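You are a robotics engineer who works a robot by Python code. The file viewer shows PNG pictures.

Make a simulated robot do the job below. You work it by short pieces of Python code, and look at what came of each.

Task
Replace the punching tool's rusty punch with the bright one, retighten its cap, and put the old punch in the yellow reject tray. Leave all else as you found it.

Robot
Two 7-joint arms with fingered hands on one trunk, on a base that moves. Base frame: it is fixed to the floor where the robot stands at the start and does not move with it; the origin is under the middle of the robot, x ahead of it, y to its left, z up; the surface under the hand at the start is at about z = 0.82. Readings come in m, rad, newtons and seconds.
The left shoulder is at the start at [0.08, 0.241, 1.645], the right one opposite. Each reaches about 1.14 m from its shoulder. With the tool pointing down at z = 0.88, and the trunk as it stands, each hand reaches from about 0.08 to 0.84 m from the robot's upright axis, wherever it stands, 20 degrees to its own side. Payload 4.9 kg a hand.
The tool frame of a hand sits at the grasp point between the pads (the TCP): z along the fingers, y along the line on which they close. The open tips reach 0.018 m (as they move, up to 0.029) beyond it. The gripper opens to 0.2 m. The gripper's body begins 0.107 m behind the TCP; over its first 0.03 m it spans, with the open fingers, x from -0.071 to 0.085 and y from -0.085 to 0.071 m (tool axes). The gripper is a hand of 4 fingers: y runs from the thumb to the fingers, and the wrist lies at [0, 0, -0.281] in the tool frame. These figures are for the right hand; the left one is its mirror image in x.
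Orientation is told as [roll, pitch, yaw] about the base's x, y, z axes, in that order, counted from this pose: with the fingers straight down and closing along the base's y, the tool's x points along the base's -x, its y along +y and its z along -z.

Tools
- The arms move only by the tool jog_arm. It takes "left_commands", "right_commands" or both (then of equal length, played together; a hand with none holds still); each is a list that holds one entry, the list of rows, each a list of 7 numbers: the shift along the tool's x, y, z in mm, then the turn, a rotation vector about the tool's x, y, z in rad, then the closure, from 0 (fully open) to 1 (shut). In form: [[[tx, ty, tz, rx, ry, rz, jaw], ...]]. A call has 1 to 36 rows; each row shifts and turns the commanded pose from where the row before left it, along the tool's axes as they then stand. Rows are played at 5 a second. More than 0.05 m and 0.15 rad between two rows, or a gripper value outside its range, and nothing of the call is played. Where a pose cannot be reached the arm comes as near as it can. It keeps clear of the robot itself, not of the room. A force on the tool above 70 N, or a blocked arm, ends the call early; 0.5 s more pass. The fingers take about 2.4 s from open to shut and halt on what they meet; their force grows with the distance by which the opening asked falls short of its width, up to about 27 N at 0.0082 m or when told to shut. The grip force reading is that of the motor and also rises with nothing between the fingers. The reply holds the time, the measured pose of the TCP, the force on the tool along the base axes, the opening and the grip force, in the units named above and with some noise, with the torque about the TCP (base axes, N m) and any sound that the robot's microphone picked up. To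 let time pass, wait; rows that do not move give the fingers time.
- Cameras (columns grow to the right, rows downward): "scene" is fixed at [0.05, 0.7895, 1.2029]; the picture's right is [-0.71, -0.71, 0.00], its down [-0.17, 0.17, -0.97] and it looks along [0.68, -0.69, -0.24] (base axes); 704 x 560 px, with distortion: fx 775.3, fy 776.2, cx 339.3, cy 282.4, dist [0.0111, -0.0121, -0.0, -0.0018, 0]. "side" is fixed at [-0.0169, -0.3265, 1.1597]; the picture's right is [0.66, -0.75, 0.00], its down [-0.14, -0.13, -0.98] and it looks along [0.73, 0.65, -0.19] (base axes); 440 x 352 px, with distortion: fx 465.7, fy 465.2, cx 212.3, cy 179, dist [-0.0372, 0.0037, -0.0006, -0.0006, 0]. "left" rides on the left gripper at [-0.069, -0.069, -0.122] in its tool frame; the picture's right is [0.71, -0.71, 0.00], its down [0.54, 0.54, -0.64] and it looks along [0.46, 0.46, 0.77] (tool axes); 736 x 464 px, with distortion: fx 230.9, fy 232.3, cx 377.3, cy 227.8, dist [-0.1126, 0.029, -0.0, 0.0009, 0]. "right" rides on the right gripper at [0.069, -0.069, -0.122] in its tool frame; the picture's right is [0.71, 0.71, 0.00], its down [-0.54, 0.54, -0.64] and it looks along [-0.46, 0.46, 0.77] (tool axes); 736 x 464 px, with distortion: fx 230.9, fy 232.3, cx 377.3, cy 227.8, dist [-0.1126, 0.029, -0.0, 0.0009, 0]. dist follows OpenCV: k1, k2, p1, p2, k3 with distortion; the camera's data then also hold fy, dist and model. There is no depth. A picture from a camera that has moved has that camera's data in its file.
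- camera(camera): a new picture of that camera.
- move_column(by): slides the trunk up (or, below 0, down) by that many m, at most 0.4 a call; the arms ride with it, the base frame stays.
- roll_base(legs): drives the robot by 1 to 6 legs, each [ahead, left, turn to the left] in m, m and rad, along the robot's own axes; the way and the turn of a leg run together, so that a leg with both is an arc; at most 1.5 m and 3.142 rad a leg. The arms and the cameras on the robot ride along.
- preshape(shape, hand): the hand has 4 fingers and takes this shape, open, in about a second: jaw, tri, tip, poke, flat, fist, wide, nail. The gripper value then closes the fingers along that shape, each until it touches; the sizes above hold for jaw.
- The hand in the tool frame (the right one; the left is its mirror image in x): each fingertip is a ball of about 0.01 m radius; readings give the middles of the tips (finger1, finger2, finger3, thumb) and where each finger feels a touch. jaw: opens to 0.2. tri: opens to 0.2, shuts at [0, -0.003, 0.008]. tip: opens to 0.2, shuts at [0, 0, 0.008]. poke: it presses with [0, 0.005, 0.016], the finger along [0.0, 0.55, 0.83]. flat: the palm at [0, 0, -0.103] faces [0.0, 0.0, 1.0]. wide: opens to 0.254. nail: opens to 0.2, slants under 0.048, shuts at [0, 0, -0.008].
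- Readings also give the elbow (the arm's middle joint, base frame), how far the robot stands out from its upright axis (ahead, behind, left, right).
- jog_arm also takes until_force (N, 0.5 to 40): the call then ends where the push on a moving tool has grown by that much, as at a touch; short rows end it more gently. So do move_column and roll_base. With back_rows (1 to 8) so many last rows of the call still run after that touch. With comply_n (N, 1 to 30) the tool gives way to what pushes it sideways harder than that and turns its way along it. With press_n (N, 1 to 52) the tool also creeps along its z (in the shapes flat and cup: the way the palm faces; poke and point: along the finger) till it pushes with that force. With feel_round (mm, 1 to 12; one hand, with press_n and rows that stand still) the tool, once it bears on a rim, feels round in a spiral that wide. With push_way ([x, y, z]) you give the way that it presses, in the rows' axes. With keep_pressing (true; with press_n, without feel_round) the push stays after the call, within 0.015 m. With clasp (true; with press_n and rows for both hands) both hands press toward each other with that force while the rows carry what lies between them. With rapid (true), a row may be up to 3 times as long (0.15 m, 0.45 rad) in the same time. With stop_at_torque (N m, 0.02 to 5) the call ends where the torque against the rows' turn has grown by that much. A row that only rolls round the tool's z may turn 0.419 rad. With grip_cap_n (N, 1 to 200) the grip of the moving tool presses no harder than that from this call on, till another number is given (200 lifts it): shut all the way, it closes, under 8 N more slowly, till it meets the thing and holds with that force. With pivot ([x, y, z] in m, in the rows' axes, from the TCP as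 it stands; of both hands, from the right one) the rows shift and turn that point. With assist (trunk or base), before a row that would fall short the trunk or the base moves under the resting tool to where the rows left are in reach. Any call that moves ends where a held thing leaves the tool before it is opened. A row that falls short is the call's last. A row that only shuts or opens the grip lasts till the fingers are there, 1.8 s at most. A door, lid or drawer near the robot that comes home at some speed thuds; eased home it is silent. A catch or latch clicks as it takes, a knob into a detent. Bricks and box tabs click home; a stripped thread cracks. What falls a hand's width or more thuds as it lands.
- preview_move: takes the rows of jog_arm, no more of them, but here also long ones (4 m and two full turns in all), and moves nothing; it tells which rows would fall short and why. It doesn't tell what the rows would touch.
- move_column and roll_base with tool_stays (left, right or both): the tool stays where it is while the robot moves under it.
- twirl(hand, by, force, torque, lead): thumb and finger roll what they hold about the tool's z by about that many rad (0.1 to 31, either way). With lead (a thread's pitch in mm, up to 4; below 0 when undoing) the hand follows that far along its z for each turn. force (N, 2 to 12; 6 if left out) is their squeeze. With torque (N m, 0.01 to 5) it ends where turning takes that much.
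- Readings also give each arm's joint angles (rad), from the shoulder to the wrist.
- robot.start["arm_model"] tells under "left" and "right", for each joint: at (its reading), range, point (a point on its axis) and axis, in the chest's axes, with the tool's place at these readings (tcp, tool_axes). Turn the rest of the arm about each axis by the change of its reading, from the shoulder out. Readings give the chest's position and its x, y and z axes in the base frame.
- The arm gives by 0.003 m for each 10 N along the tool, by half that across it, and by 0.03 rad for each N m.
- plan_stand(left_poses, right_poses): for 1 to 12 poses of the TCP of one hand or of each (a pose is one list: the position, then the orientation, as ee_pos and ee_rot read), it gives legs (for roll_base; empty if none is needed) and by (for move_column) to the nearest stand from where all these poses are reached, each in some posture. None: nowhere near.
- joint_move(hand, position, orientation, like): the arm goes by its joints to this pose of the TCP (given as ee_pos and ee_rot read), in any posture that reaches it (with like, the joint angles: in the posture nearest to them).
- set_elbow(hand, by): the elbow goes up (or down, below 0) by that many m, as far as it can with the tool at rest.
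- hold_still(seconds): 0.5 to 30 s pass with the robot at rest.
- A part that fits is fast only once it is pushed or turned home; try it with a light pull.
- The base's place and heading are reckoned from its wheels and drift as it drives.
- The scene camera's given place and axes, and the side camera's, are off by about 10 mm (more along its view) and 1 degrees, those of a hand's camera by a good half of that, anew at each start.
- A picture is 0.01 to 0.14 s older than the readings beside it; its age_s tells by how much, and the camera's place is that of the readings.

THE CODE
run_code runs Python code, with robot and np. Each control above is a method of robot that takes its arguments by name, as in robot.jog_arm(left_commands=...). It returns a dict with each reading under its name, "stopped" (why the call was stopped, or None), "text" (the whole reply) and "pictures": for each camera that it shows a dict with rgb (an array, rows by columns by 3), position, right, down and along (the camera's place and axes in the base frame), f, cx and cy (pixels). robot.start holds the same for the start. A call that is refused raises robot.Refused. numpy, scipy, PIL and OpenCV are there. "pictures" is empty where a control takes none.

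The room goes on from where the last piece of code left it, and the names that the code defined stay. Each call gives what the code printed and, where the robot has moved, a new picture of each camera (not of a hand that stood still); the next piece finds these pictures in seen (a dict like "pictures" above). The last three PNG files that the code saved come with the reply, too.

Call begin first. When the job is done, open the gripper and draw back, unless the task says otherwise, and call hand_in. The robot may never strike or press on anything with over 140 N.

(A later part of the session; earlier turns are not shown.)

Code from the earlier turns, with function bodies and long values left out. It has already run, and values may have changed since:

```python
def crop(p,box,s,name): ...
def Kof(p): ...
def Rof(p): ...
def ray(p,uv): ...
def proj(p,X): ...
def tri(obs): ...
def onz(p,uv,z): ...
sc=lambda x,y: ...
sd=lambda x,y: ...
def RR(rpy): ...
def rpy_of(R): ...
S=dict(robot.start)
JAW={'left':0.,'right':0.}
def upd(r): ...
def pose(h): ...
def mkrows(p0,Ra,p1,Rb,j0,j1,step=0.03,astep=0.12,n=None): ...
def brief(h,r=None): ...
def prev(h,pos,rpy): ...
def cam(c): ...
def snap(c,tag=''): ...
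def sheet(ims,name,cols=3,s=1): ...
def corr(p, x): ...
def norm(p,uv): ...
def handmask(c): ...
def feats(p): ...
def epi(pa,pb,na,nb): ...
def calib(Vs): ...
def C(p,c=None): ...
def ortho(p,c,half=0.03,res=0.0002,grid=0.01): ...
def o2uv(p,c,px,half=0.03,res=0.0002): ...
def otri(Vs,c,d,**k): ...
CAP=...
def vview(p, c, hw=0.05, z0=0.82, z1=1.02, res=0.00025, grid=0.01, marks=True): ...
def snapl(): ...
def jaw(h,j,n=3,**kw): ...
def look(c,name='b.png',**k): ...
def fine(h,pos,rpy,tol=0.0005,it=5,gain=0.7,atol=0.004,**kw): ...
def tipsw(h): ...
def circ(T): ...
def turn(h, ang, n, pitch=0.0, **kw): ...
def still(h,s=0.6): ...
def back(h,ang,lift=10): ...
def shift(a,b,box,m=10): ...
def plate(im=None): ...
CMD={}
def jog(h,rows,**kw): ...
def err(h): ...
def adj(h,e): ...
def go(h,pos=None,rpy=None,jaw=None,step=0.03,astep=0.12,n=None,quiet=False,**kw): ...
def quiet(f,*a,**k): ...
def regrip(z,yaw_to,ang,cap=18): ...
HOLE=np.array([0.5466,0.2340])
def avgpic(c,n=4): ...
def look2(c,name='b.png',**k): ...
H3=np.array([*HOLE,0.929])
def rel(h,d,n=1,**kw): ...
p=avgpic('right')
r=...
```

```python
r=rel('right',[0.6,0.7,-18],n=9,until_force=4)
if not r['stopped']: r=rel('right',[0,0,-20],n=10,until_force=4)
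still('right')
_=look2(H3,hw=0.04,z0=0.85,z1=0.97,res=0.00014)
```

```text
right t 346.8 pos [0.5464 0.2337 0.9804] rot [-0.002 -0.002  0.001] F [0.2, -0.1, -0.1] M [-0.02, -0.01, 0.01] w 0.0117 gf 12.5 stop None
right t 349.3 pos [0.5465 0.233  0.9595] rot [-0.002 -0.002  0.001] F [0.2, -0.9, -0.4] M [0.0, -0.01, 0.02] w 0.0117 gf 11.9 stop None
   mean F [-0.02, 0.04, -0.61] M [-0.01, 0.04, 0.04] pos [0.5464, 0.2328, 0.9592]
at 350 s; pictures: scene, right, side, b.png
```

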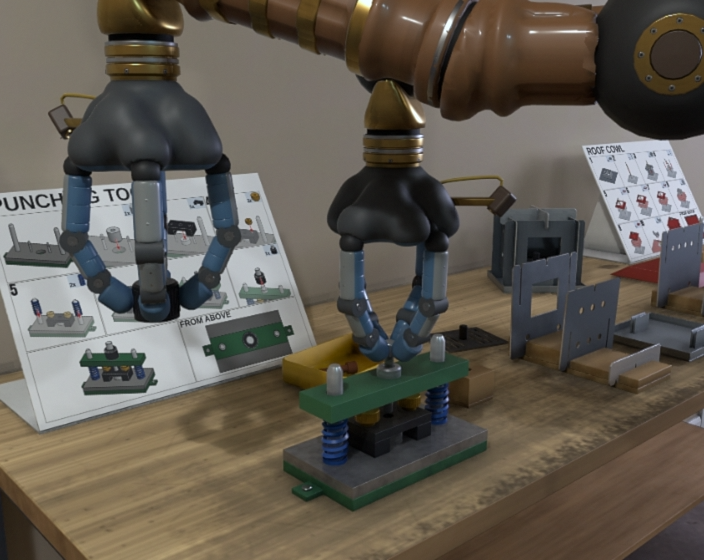

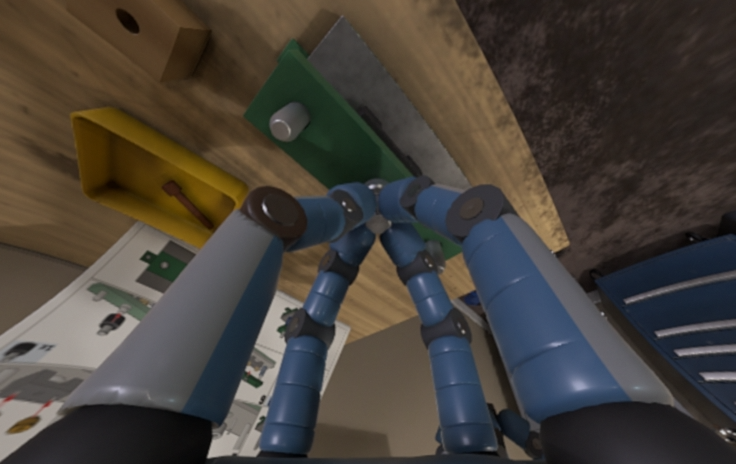

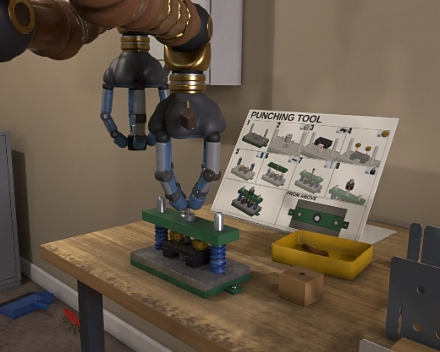

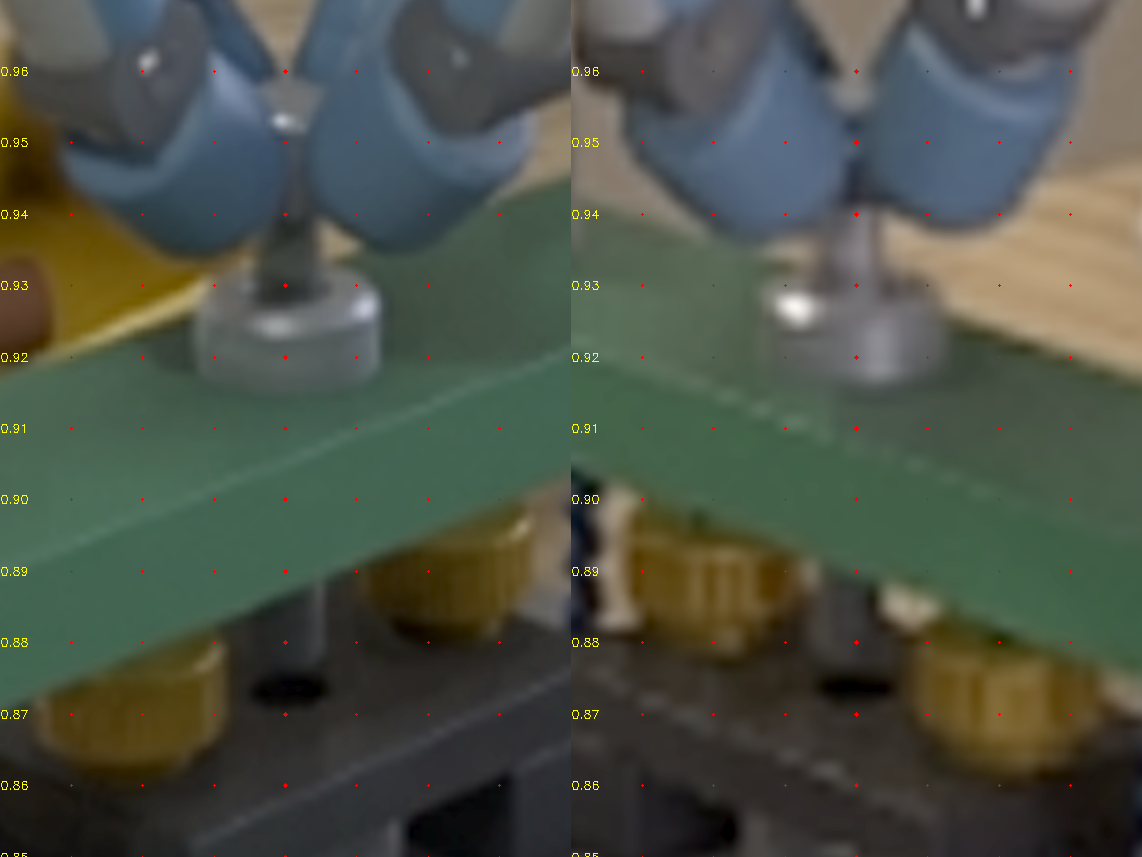

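```python
r=rel('right',[0,0,-8],n=8,until_force=3)
if not r['stopped']: r=rel('right',[0,0,-5],n=7,until_force=2.5)
still('right'); print(S.get('right_touch'))
_=look2(H3,hw=0.04,z0=0.85,z1=0.97,res=0.00014)
```

```text
right t 352.0 pos [0.5468 0.2331 0.9505] rot [-0.002 -0.002  0.001] F [0.4, -0.9, -0.9] M [-0.02, -0.02, -0.01] w 0.0117 gf 12.0 stop None
right t 354.3 pos [0.5459 0.2327 0.9461] rot [-0.002 -0.002  0.001] F [-0.4, -0.9, -0.1] M [-0.01, 0.01, -0.01] w 0.0117 gf 11.7 stop stopped in row 7 (right hand): the force on the tool changed by as much as was asked; the commanded pose now lies on the row's line, as far along as the tool got
   mean F [0.32, 0.08, 0.26] M [0.0, -0.01, 0.03] pos [0.5459, 0.2327, 0.9461]
[[0.0082, 0.0015, 0.0085], [-0.0013, 0.0091, 0.0081], [-0.0079, -0.0004, 0.0081], [0.0013, -0.007, 0.0075]]
at 355 s; pictures: scene, right, side, b.png
```

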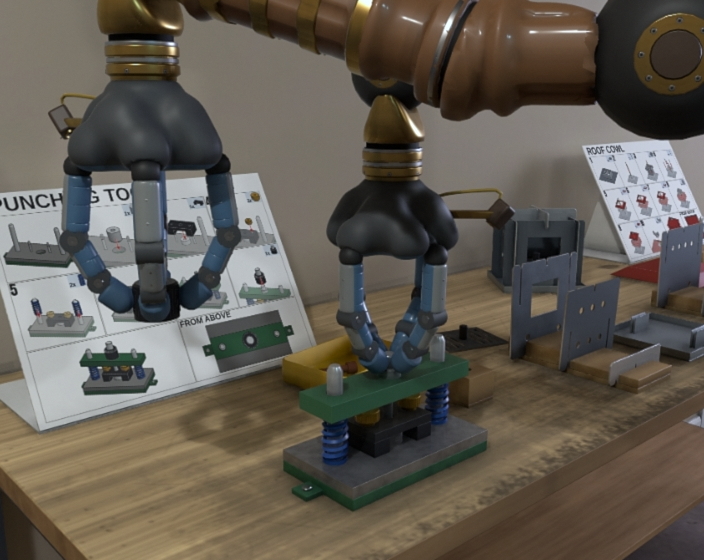

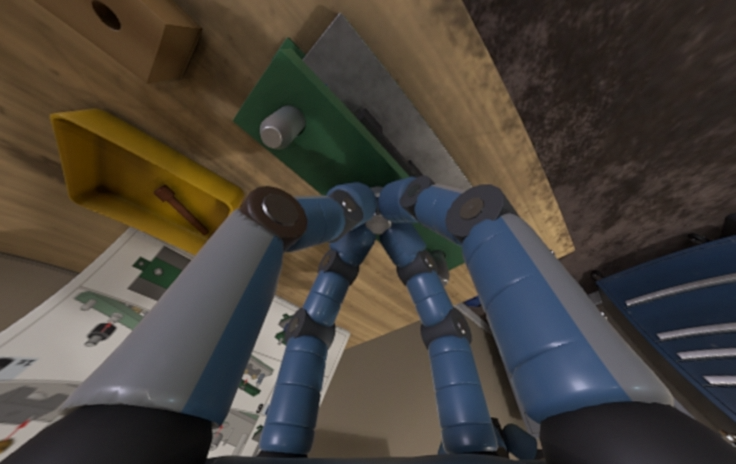

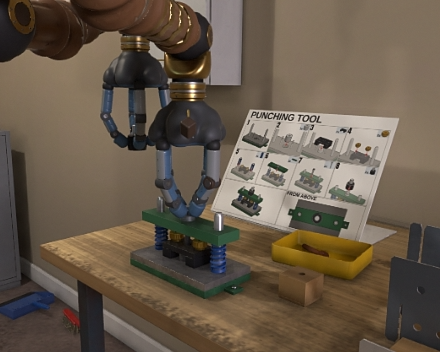

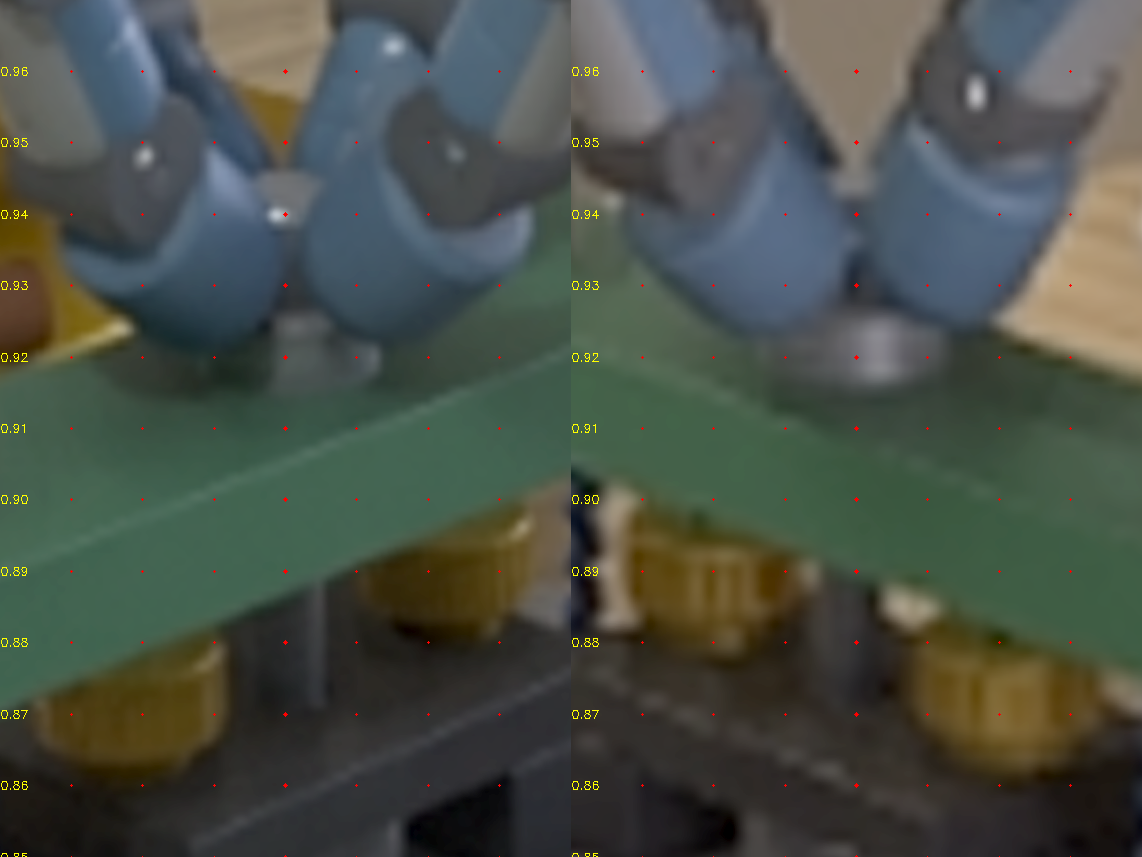

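```python
r=jog('right',[[0,0,0,0,0,0,float(j)] for j in (0.92,0.9,0.88,0.86,0.86)]); brief('right',r)
r=rel('right',[0,0,30],n=6,until_force=4)
r=go('right',[*HOLE,1.05],[0,0,0],step=0.02)
r=go('right',[0.56,-0.07,1.07],[0,0,0],step=0.025)
_=look2(CAP,hw=0.06,z0=0.86,z1=0.98,res=0.00016)
plate()
```

```text
right t 357.2 pos [0.5459 0.2327 0.946 ] rot [-0.002 -0.002  0.001] F [-0.1, 0.1, -0.6] M [0.04, 0.0, 0.02] w 0.0285 gf 0.0 stop None
right t 358.9 pos [0.547  0.2325 0.9758] rot [-0.002 -0.002  0.001] F [0.9, -0.3, 1.1] M [0.0, 0.04, -0.02] w 0.0285 gf 0.0 stop None
right t 360.4 pos [0.5464 0.2345 1.0499] rot [-0.002 -0.002  0.001] F [0.0, 0.5, 0.1] M [-0.03, -0.01, 0.03] w 0.0285 gf 0.1 stop None
right t 363.4 pos [ 0.5602 -0.0716  1.0693] rot [ 0.    -0.002  0.001] F [-0.6, -0.4, 0.4] M [0.04, 0.01, -0.02] w 0.0285 gf 0.1 stop None
   plate L (-0.5, 0.0, 1.0) R (-0.25, 0.25, 0.99)
at 363 s; pictures: scene, right, side, b.png
```

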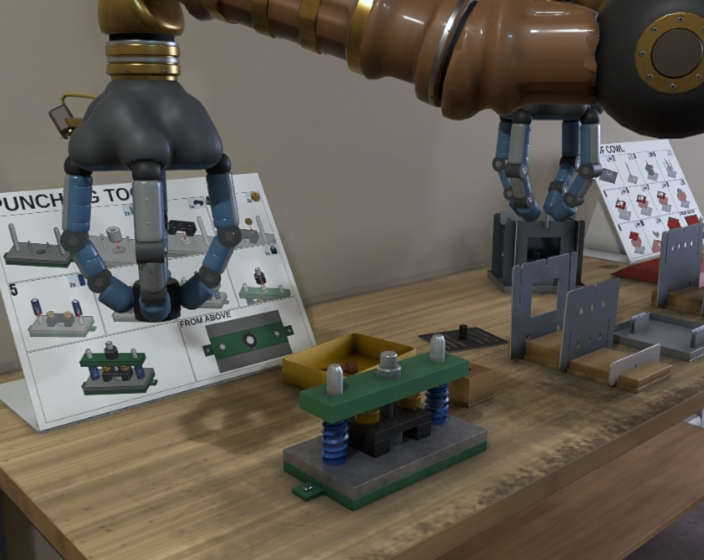

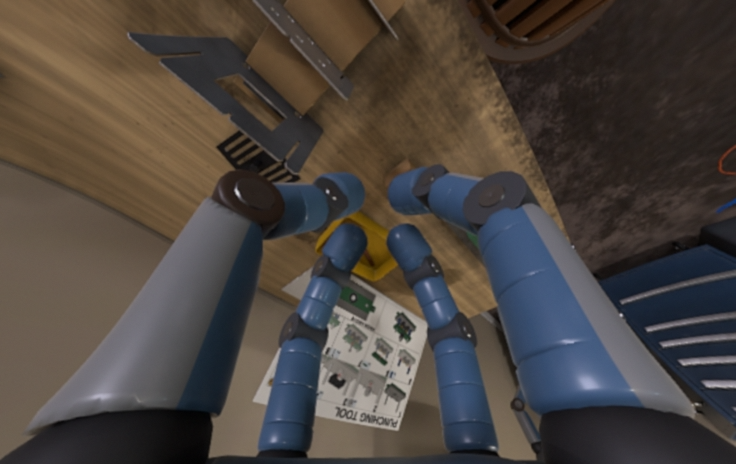

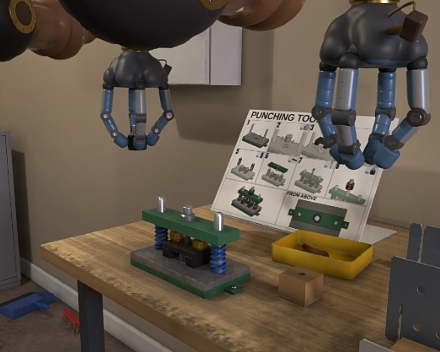

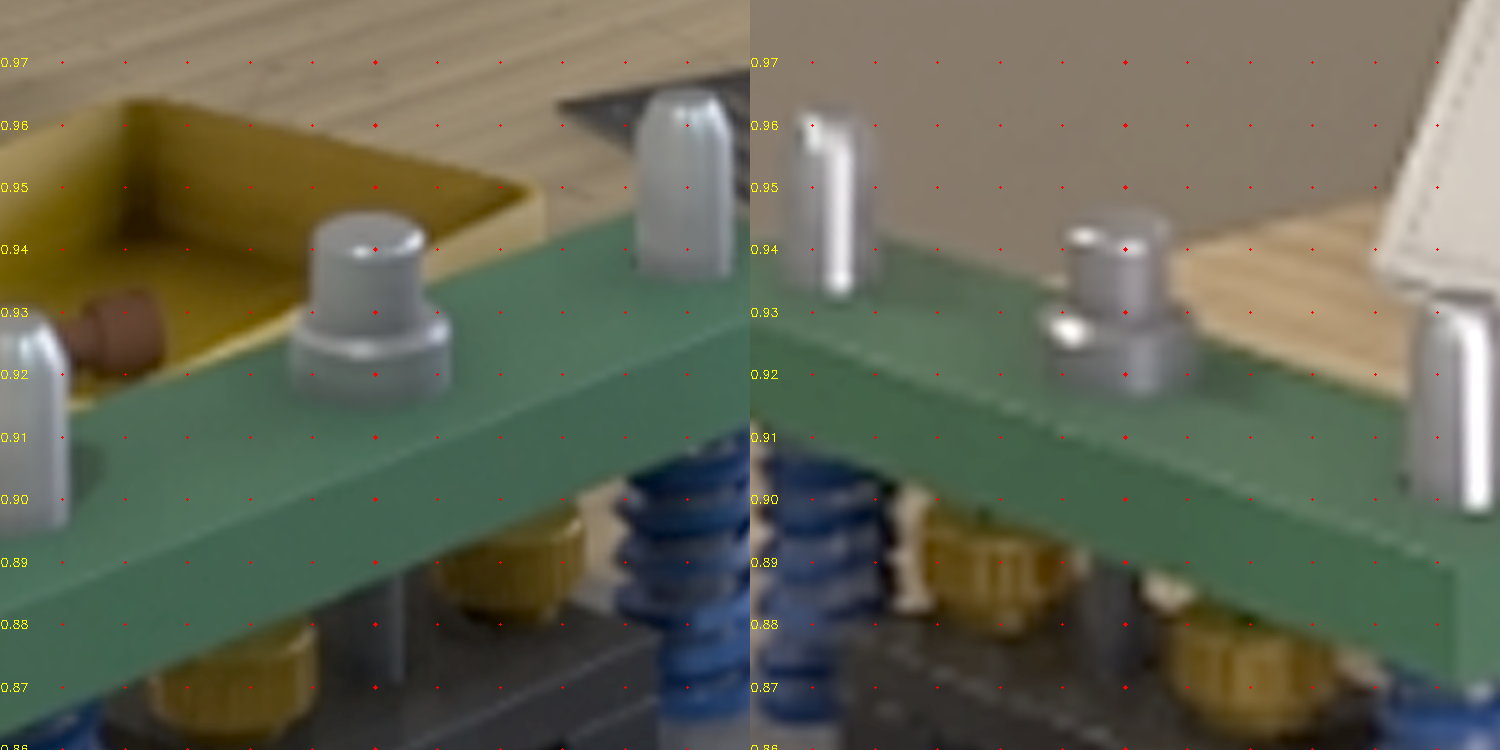

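```python
r=go('right',[0.55,-0.10,1.08],[0,0,0],step=0.025)
r=go('left',[0.5464,0.2338,1.03],[0,0,1.0],step=0.02); e=err('left'); print(e); adj('left',e*0.7)
r=go('left',[0.5464,0.2338,0.972],[0,0,1.0],step=0.008,until_force=3); print(err('left'))
still('left'); print(S.get('left_touch'))
_=look2(H3,hw=0.04,z0=0.91,z1=1.01,res=0.000125,grid=0.005)
```

```text
right t 364.4 pos [ 0.5501 -0.0999  1.0805] rot [ 0.    -0.004  0.001] F [0.0, 0.3, -0.4] M [-0.01, -0.02, 0.0] w 0.0285 gf 0.0 stop None
left t 367.4 pos [0.5453 0.2338 1.0261] rot [-0.002 -0.007  0.996] F [0.4, 0.8, -2.3] M [0.0, 0.02, 0.05] w 0.0344 gf 18.7 stop None
[-0.0011 -0.     -0.0039  0.0048 -0.0055 -0.004 ]
left t 370.1 pos [0.5465 0.235  0.9713] rot [ 0.    -0.005  0.996] F [0.7, 0.1, -1.9] M [0.02, 0.01, -0.01] w 0.035 gf 18.4 stop None
[ 0.0001  0.0012 -0.0007  0.0042 -0.0027 -0.004 ]
   mean F [0.09, -0.05, -2.11] M [0.0, 0.01, 0.02] pos [0.5466, 0.235, 0.9714]
[[-0.0185, -0.0013, 0.0068], [-0.001, 0.0202, 0.0082], [0.0205, 0.0, 0.008], [0.0008, -0.019, 0.0066]]
at 371 s; pictures: scene, right, left, side, b.png
```

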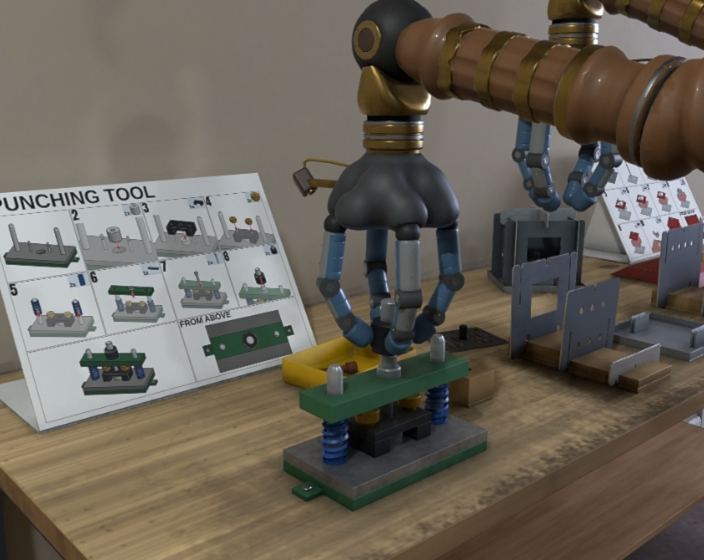

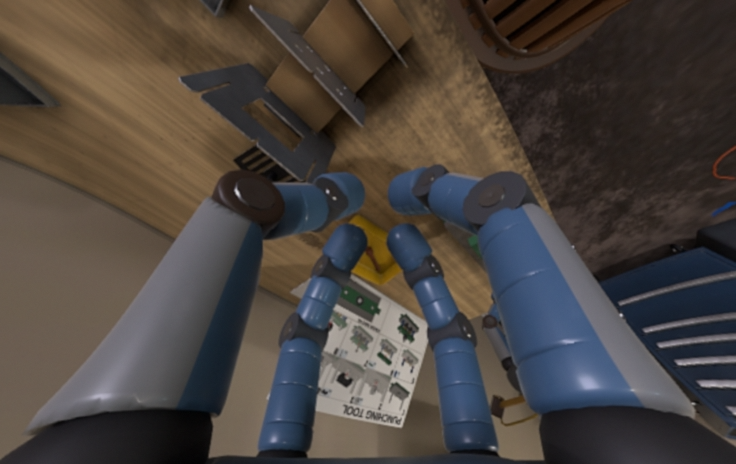

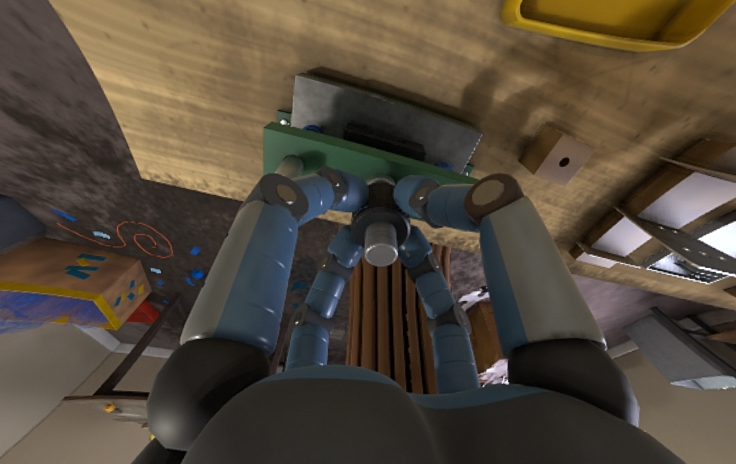

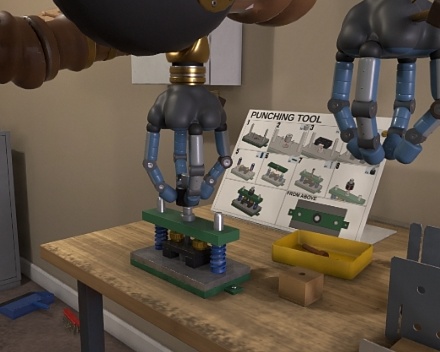

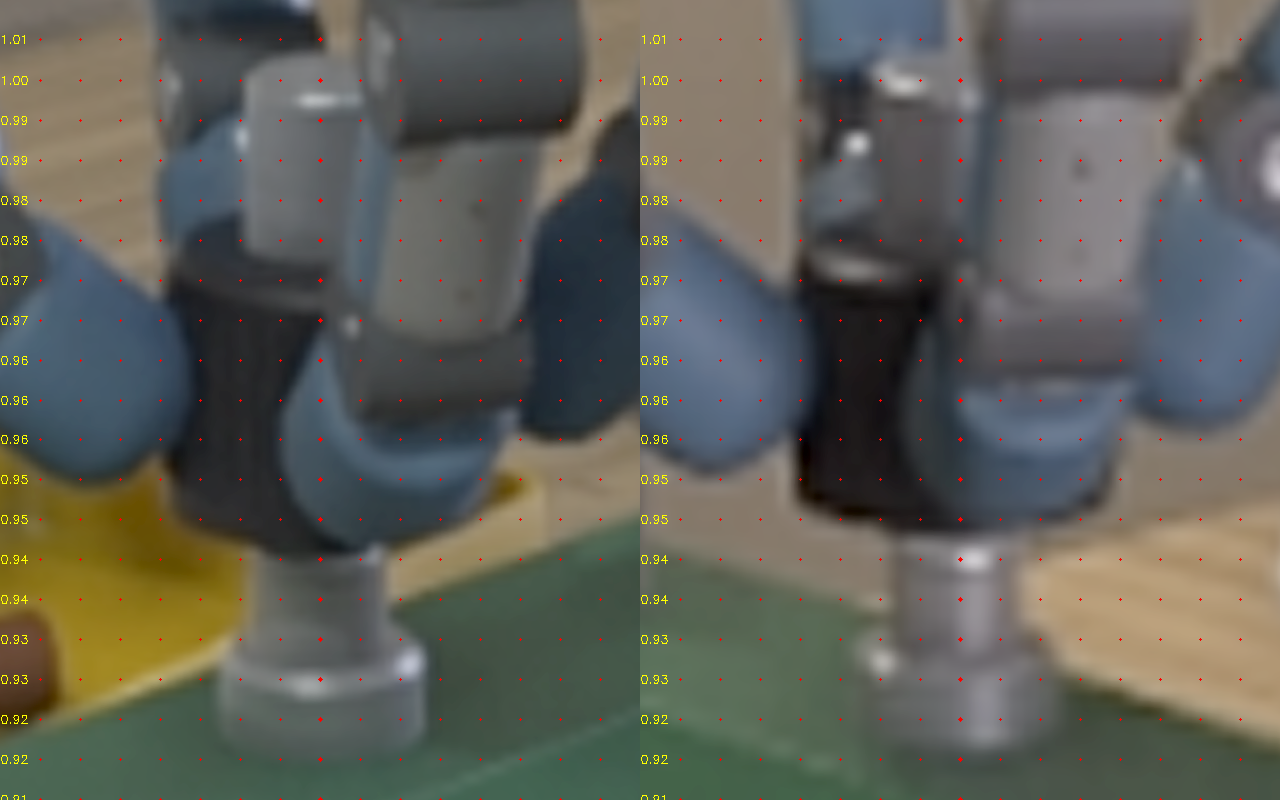

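```python
r=rel('left',[0.4,-0.3,-15],n=8,until_force=2.5)
_=look2(H3,name='a.png',hw=0.04,z0=0.91,z1=1.0,res=0.000125,grid=0.005)
```

```text
left t 372.8 pos [0.5464 0.2325 0.9566] rot [-0.002 -0.005  0.996] F [0.7, -0.9, -1.9] M [-0.01, -0.01, 0.0] w 0.035 gf 18.0 stop None
at 373 s; pictures: scene, left, side, a.png
```

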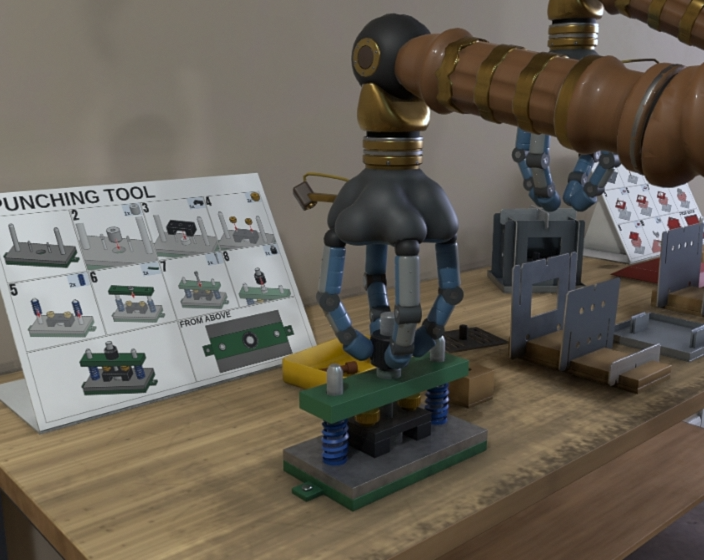

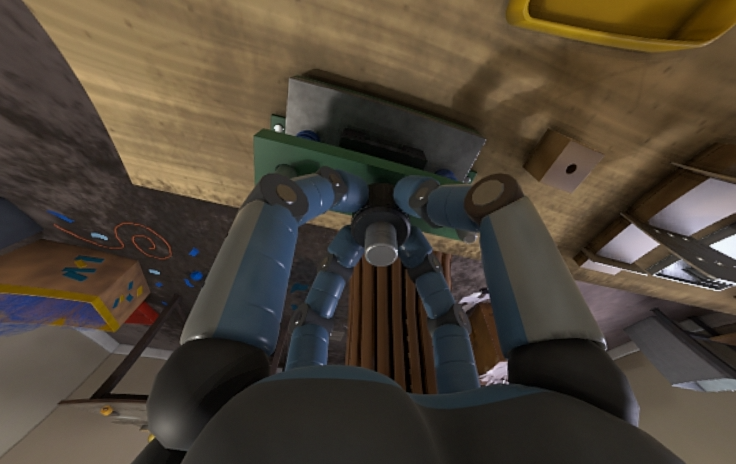

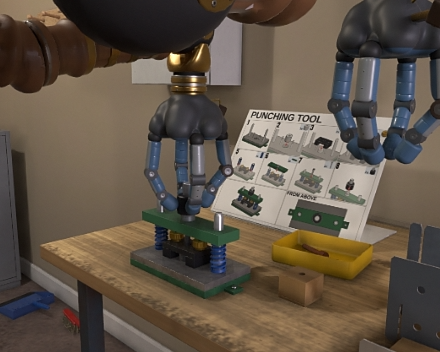

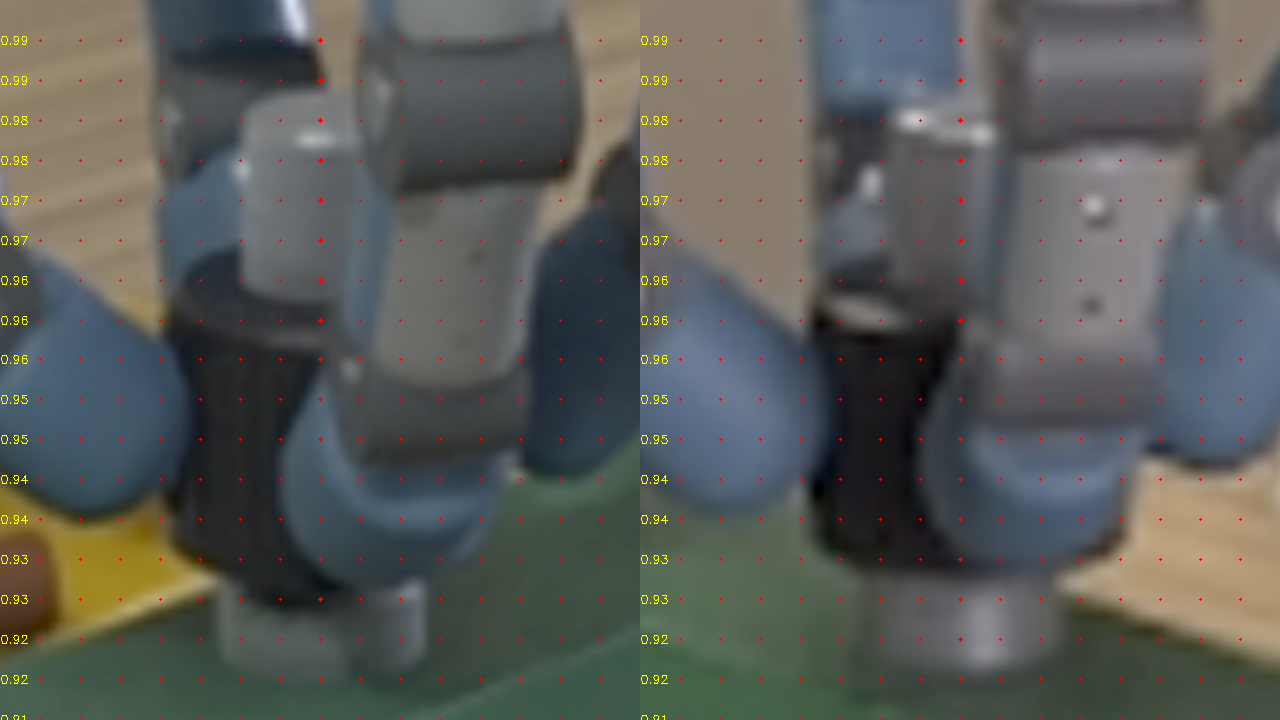

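```python
r=rel('left',[-0.6,0.6,-2],n=2,until_force=2.5)
r=rel('left',[0,0,-8],n=10,until_force=4)
still('left'); plate()
_=look2(H3,name='a.png',hw=0.04,z0=0.91,z1=1.0,res=0.000125,grid=0.005)
```

```text
left t 373.7 pos [0.5462 0.2339 0.9547] rot [-0.002 -0.005  0.996] F [0.0, 0.3, -2.6] M [0.01, -0.01, 0.01] w 0.035 gf 17.9 stop None
left t 376.3 pos [0.5475 0.2331 0.9495] rot [ 0.    -0.005  0.996] F [-1.1, 0.5, -2.7] M [0.0, 0.04, 0.01] w 0.035 gf 17.9 stop stopped in row 10 (left hand): the force on the tool changed by as much as was asked; the commanded pose now lies on the row's line, as far along as the tool got
   mean F [0.1, 1.51, -1.06] M [0.0, 0.0, 0.02] pos [0.5474, 0.2329, 0.9494]
   plate L (-0.5, 0.0, 1.0) R (-0.25, 0.25, 0.99)
at 377 s; pictures: scene, left, side, a.png
```

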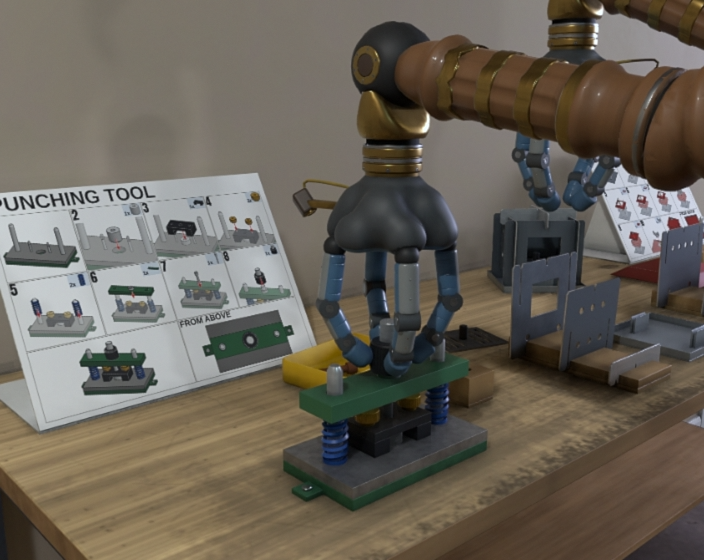

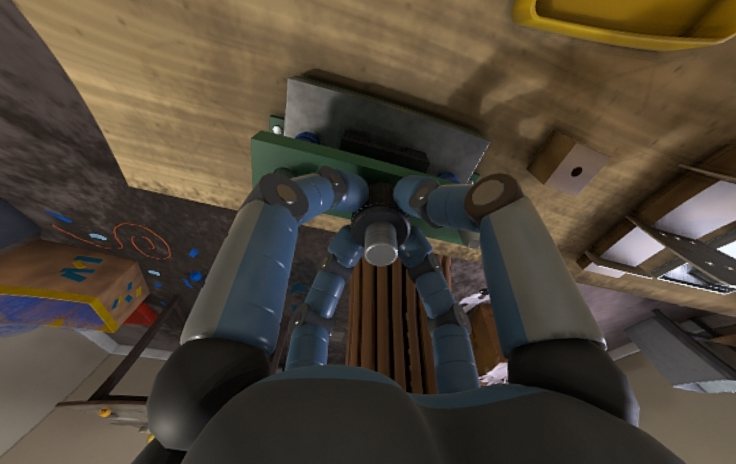

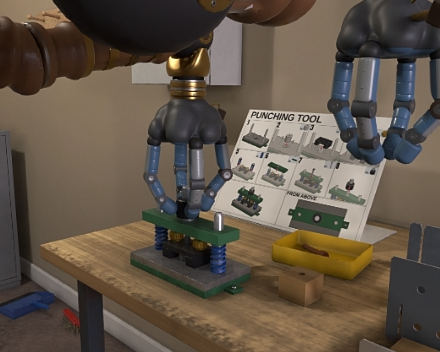

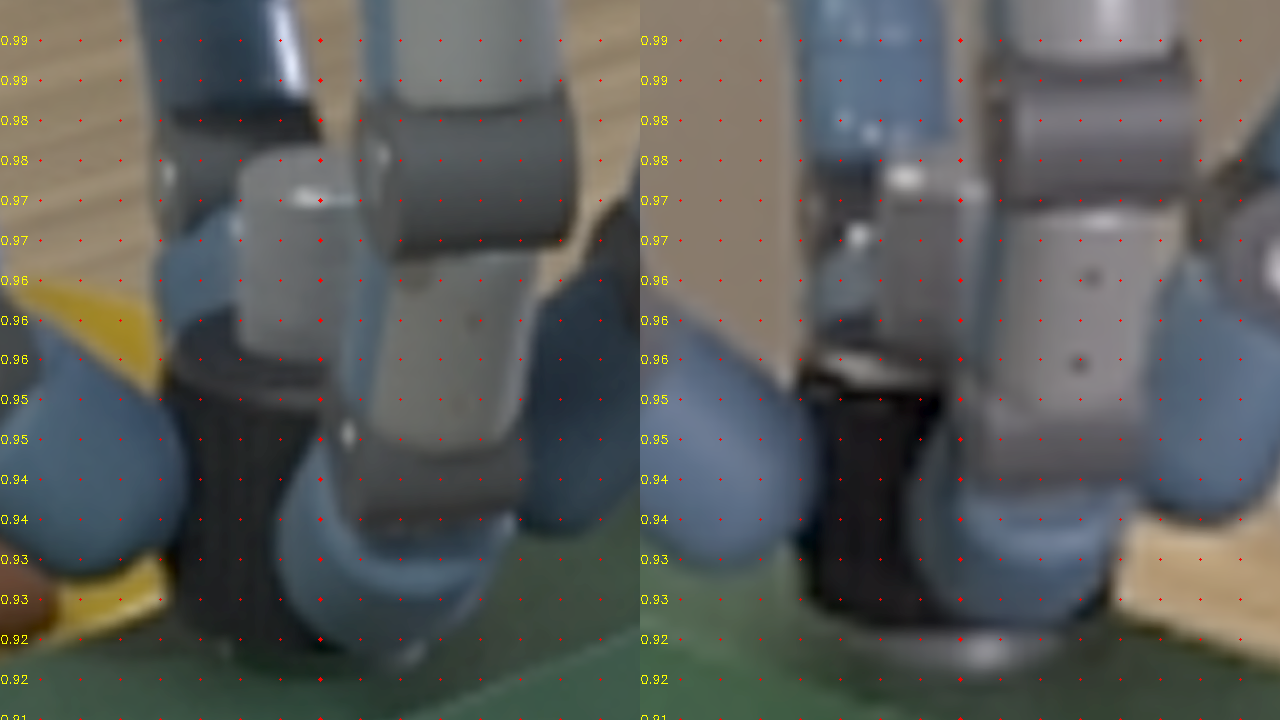

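```python
r=rel('left',[0,0,-2],n=2); still('left')
ON=0.
def screw(n,step=0.5,lim=0.2):
    global ON
    for i in range(n):
        y0=S['left_joint angles'][6]
        r=quiet(turn,'left',step,4,pitch=1.5,stop_at_torque=lim); m=r['left_moment'][2]; quiet(still,'left',0.5); ON+=y0-S['left_joint angles'][6]
        print(round(ON,2),r['left_ee_pos'],r['left_ee_rot'],S['left_mean force'],m,r['stopped'],[l for l in r['text'].split('\n') if 'sound' in l or 'hear' in l])
        if r['stopped'] or abs(S['left_mean force'][2])>12 or abs(m)>lim: return False
    return True
screw(10); plate()
_=look2(H3,name='a.png',hw=0.04,z0=0.91,z1=1.0,res=0.000125,grid=0.005)
```

```text
left t 377.8 pos [0.5475 0.233  0.9492] rot [ 0.    -0.007  0.996] F [-1.0, 0.9, 1.6] M [0.04, 0.04, 0.0] w 0.0351 gf 18.1 stop None
   mean F [-0.18, 1.29, 2.63] M [0.02, 0.05, 0.02] pos [0.5475, 0.233, 0.9492]
0.5 [0.5474, 0.2329, 0.9491] [0.002, -0.005, 0.496] [0.88, 1.24, 2.59] 0.04 None []
1.0 [0.5466, 0.2325, 0.9488] [0.003, -0.002, 0.001] [0.2, 0.5, 2.65] 0.02 None []
1.5 [0.5466, 0.2325, 0.9487] [0.002, 0.0, -0.501] [-0.62, 0.19, 2.73] 0.03 None []
2.0 [0.5465, 0.2324, 0.9486] [-0.003, 0.001, -1.002] [-0.93, 0.25, 2.61] 0.05 None []
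2.5 [0.5464, 0.2323, 0.9484] [-0.002, 0.002, -1.497] [-0.68, 0.69, 2.92] 0.06 None []
3.0 [0.5465, 0.2325, 0.9483] [-0.006, -0.001, -2.002] [-0.77, 0.46, 2.36] 0.02 None []
3.49 [0.5464, 0.2326, 0.9484] [-0.002, -0.001, -2.498] [-1.04, 0.45, -0.54] 0.01 None []
4.0 [0.5455, 0.2335, 0.9483] [-0.001, -0.006, -3.003] [0.07, 2.26, 2.34] 0.07 None []
4.5 [0.5455, 0.233, 0.9484] [-0.003, -0.004, 2.782] [0.41, 1.8, 0.13] 0.06 None []
5.0 [0.5457, 0.2333, 0.9483] [0.003, -0.004, 2.282] [-0.74, 0.1, -0.52] 0.03 None []
   plate L (0.0, -0.25, 1.0) R (0.5, 0.25, 0.99)
at 396 s; pictures: scene, left, side, a.png
```

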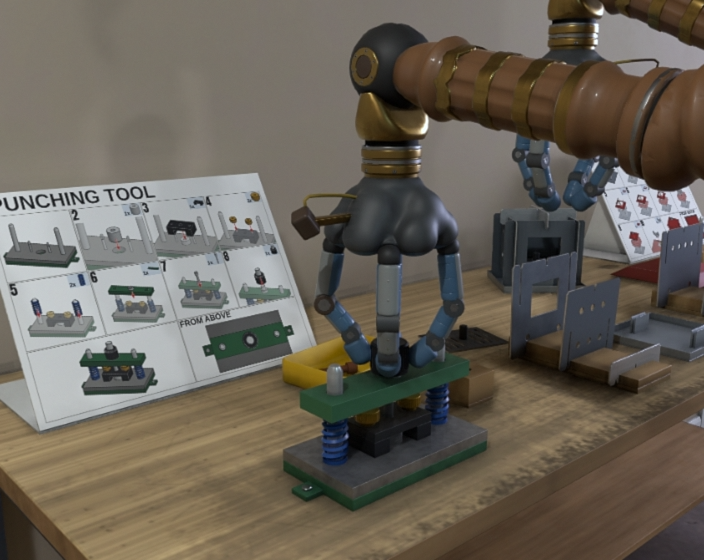

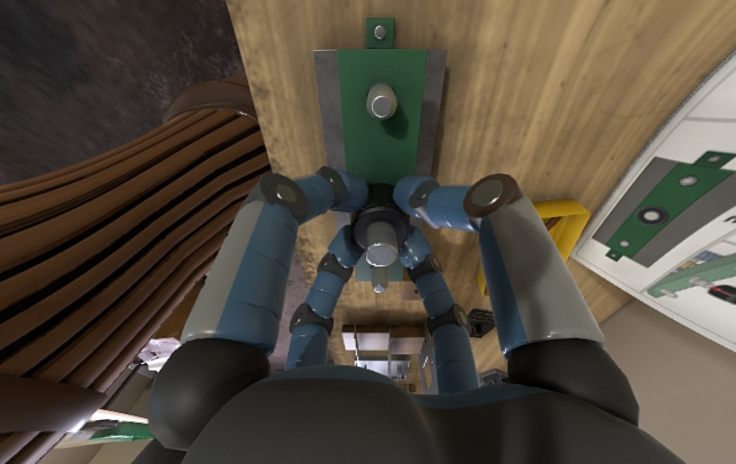

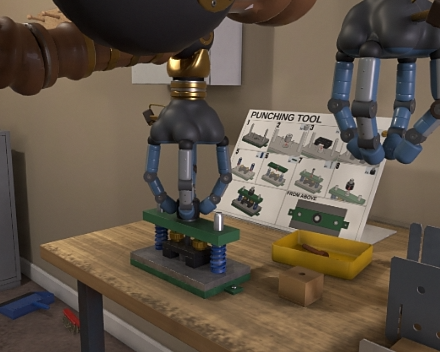

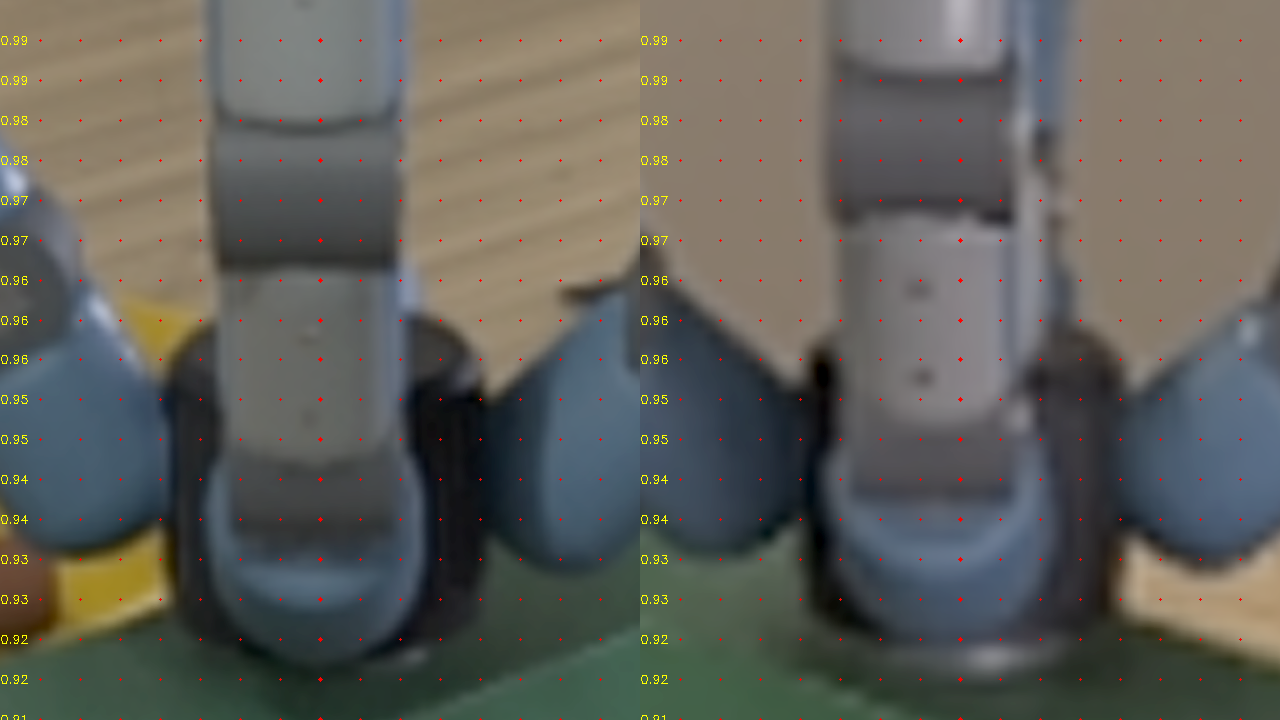

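```python
ok=False
for i in range(4):
    r=jog('left',[[0,0,-1.2,0,0,0,1.]]); still('left')
    if S['left_mean force'][2]<-5: ok=True; break
jog('left',[[0,0,1.2*(i+1),0,0,0,1.]])
print('threaded',ok)
CAPXY=np.array([0.5459,0.2328])
if ok:
  for k in range(2):
    regrip(0.9475-0.001*k,1.0,-5.0)
    r=rel('left',[0,0,-0.8])
    if not screw(10): break
plate()
_=look2(H3,name='a.png',hw=0.04,z0=0.91,z1=1.0,res=0.000125,grid=0.005)
```

```text
mean F [0.53, -1.43, -3.33] M [-0.04, -0.03, 0.03] pos [0.5455, 0.2335, 0.9484]
   mean F [-0.33, -0.57, -6.14] M [-0.01, 0.03, 0.01] pos [0.5458, 0.2336, 0.9486]
threaded True
err [-0.0024  0.0006  0.0017 -0.0064  0.0029  0.012 ]
left t 406.3 pos [0.5469 0.2328 0.9473] rot [0.001 0.002 0.999] F [1.0, 0.4, 0.7] M [0.0, -0.02, -0.02] w 0.0502 gf 0.0 stop None
(array([0.5455, 0.2333]), np.float64(0.026322357869485932))
left t 408.7 pos [0.5464 0.2316 0.9463] rot [-0.001  0.001  0.995] F [2.2, 1.5, 0.0] M [0.07, -0.04, -0.01] w 0.035 gf 18.2 stop None
5.5 [0.546, 0.2313, 0.9462] [-0.003, -0.004, 0.494] [0.18, 0.63, 0.0] 0.07 None []
6.0 [0.5457, 0.2328, 0.9469] [0.0, 0.001, -0.005] [-0.08, -0.33, -0.14] 0.03 None []
6.5 [0.5454, 0.2329, 0.9467] [-0.005, -0.002, -0.508] [-0.3, 0.05, 0.21] 0.07 None []
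7.0 [0.5458, 0.233, 0.9467] [-0.005, 0.001, -1.005] [-1.47, 0.51, 0.04] 0.02 None []
7.5 [0.5454, 0.2332, 0.9465] [-0.001, 0.003, -1.509] [-1.31, 0.55, -0.09] 0.05 None []
8.0 [0.5457, 0.2342, 0.9453] [-0.01, -0.004, -2.005] [-1.46, 0.27, -0.49] 0.02 None []
8.5 [0.5454, 0.2345, 0.9452] [-0.002, 0.0, -2.507] [-1.06, 0.39, 0.18] 0.02 None []
9.0 [0.5455, 0.2344, 0.9454] [-0.004, -0.004, -3.004] [-1.08, 0.26, 0.03] 0.09 None []
9.49 [0.5461, 0.2347, 0.9451] [0.001, -0.002, 2.781] [-1.22, 0.01, 0.04] 0.06 None []
9.99 [0.5473, 0.2334, 0.9455] [0.002, 0.001, 2.282] [-0.71, 0.59, 0.38] 0.06 None []
err [ 0.0011  0.     -0.0001 -0.0001  0.0072  0.001 ]
left t 433.4 pos [0.5464 0.2341 0.9489] rot [-0.004 -0.004  1.   ] F [-0.4, 0.5, -0.9] M [0.02, 0.01, 0.01] w 0.0499 gf 0.2 stop None
(array([0.5457, 0.232 ]), np.float64(0.026375194892546167))
left t 435.6 pos [0.5456 0.2323 0.9472] rot [-0.005 -0.002  1.   ] F [1.1, -1.4, -0.8] M [-0.03, -0.09, 0.06] w 0.0347 gf 18.3 stop None
10.49 [0.5456, 0.2326, 0.9471] [-0.004, -0.007, 0.5] [-0.67, -0.48, -0.08] 0.03 None []
10.99 [0.5456, 0.2326, 0.9476] [-0.002, -0.002, -0.002] [0.48, 1.58, 0.03] 0.04 None []
11.5 [0.5457, 0.2328, 0.9474] [0.0, -0.004, -0.504] [0.3, 1.14, 0.03] 0.04 None []
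12.0 [0.5457, 0.2327, 0.9473] [0.006, -0.002, -1.001] [0.89, 1.43, -0.12] 0.02 None []
12.5 [0.5456, 0.2326, 0.9473] [0.008, 0.005, -1.506] [1.77, 2.05, -0.09] 0.03 None []
13.0 [0.5459, 0.2326, 0.9471] [0.001, 0.0, -2.007] [1.38, -1.46, -0.09] 0.04 None []
13.5 [0.5466, 0.2337, 0.9457] [0.002, 0.0, -2.504] [1.92, -2.93, 0.13] 0.07 None []
14.0 [0.5467, 0.2337, 0.9456] [0.0, -0.001, -3.005] [1.25, -2.21, 0.1] 0.01 None []
14.5 [0.5465, 0.2336, 0.9455] [0.0, 0.0, 2.778] [1.25, -0.91, -0.13] 0.03 None []
14.99 [0.5466, 0.2335, 0.9457] [0.0, 0.0, 2.282] [-0.6, 0.55, 0.21] 0.03 None []
   plate L (-0.25, 0.25, 1.0) R (0.0, 0.5, 0.99)
at 453 s; pictures: scene, side, a.png
```

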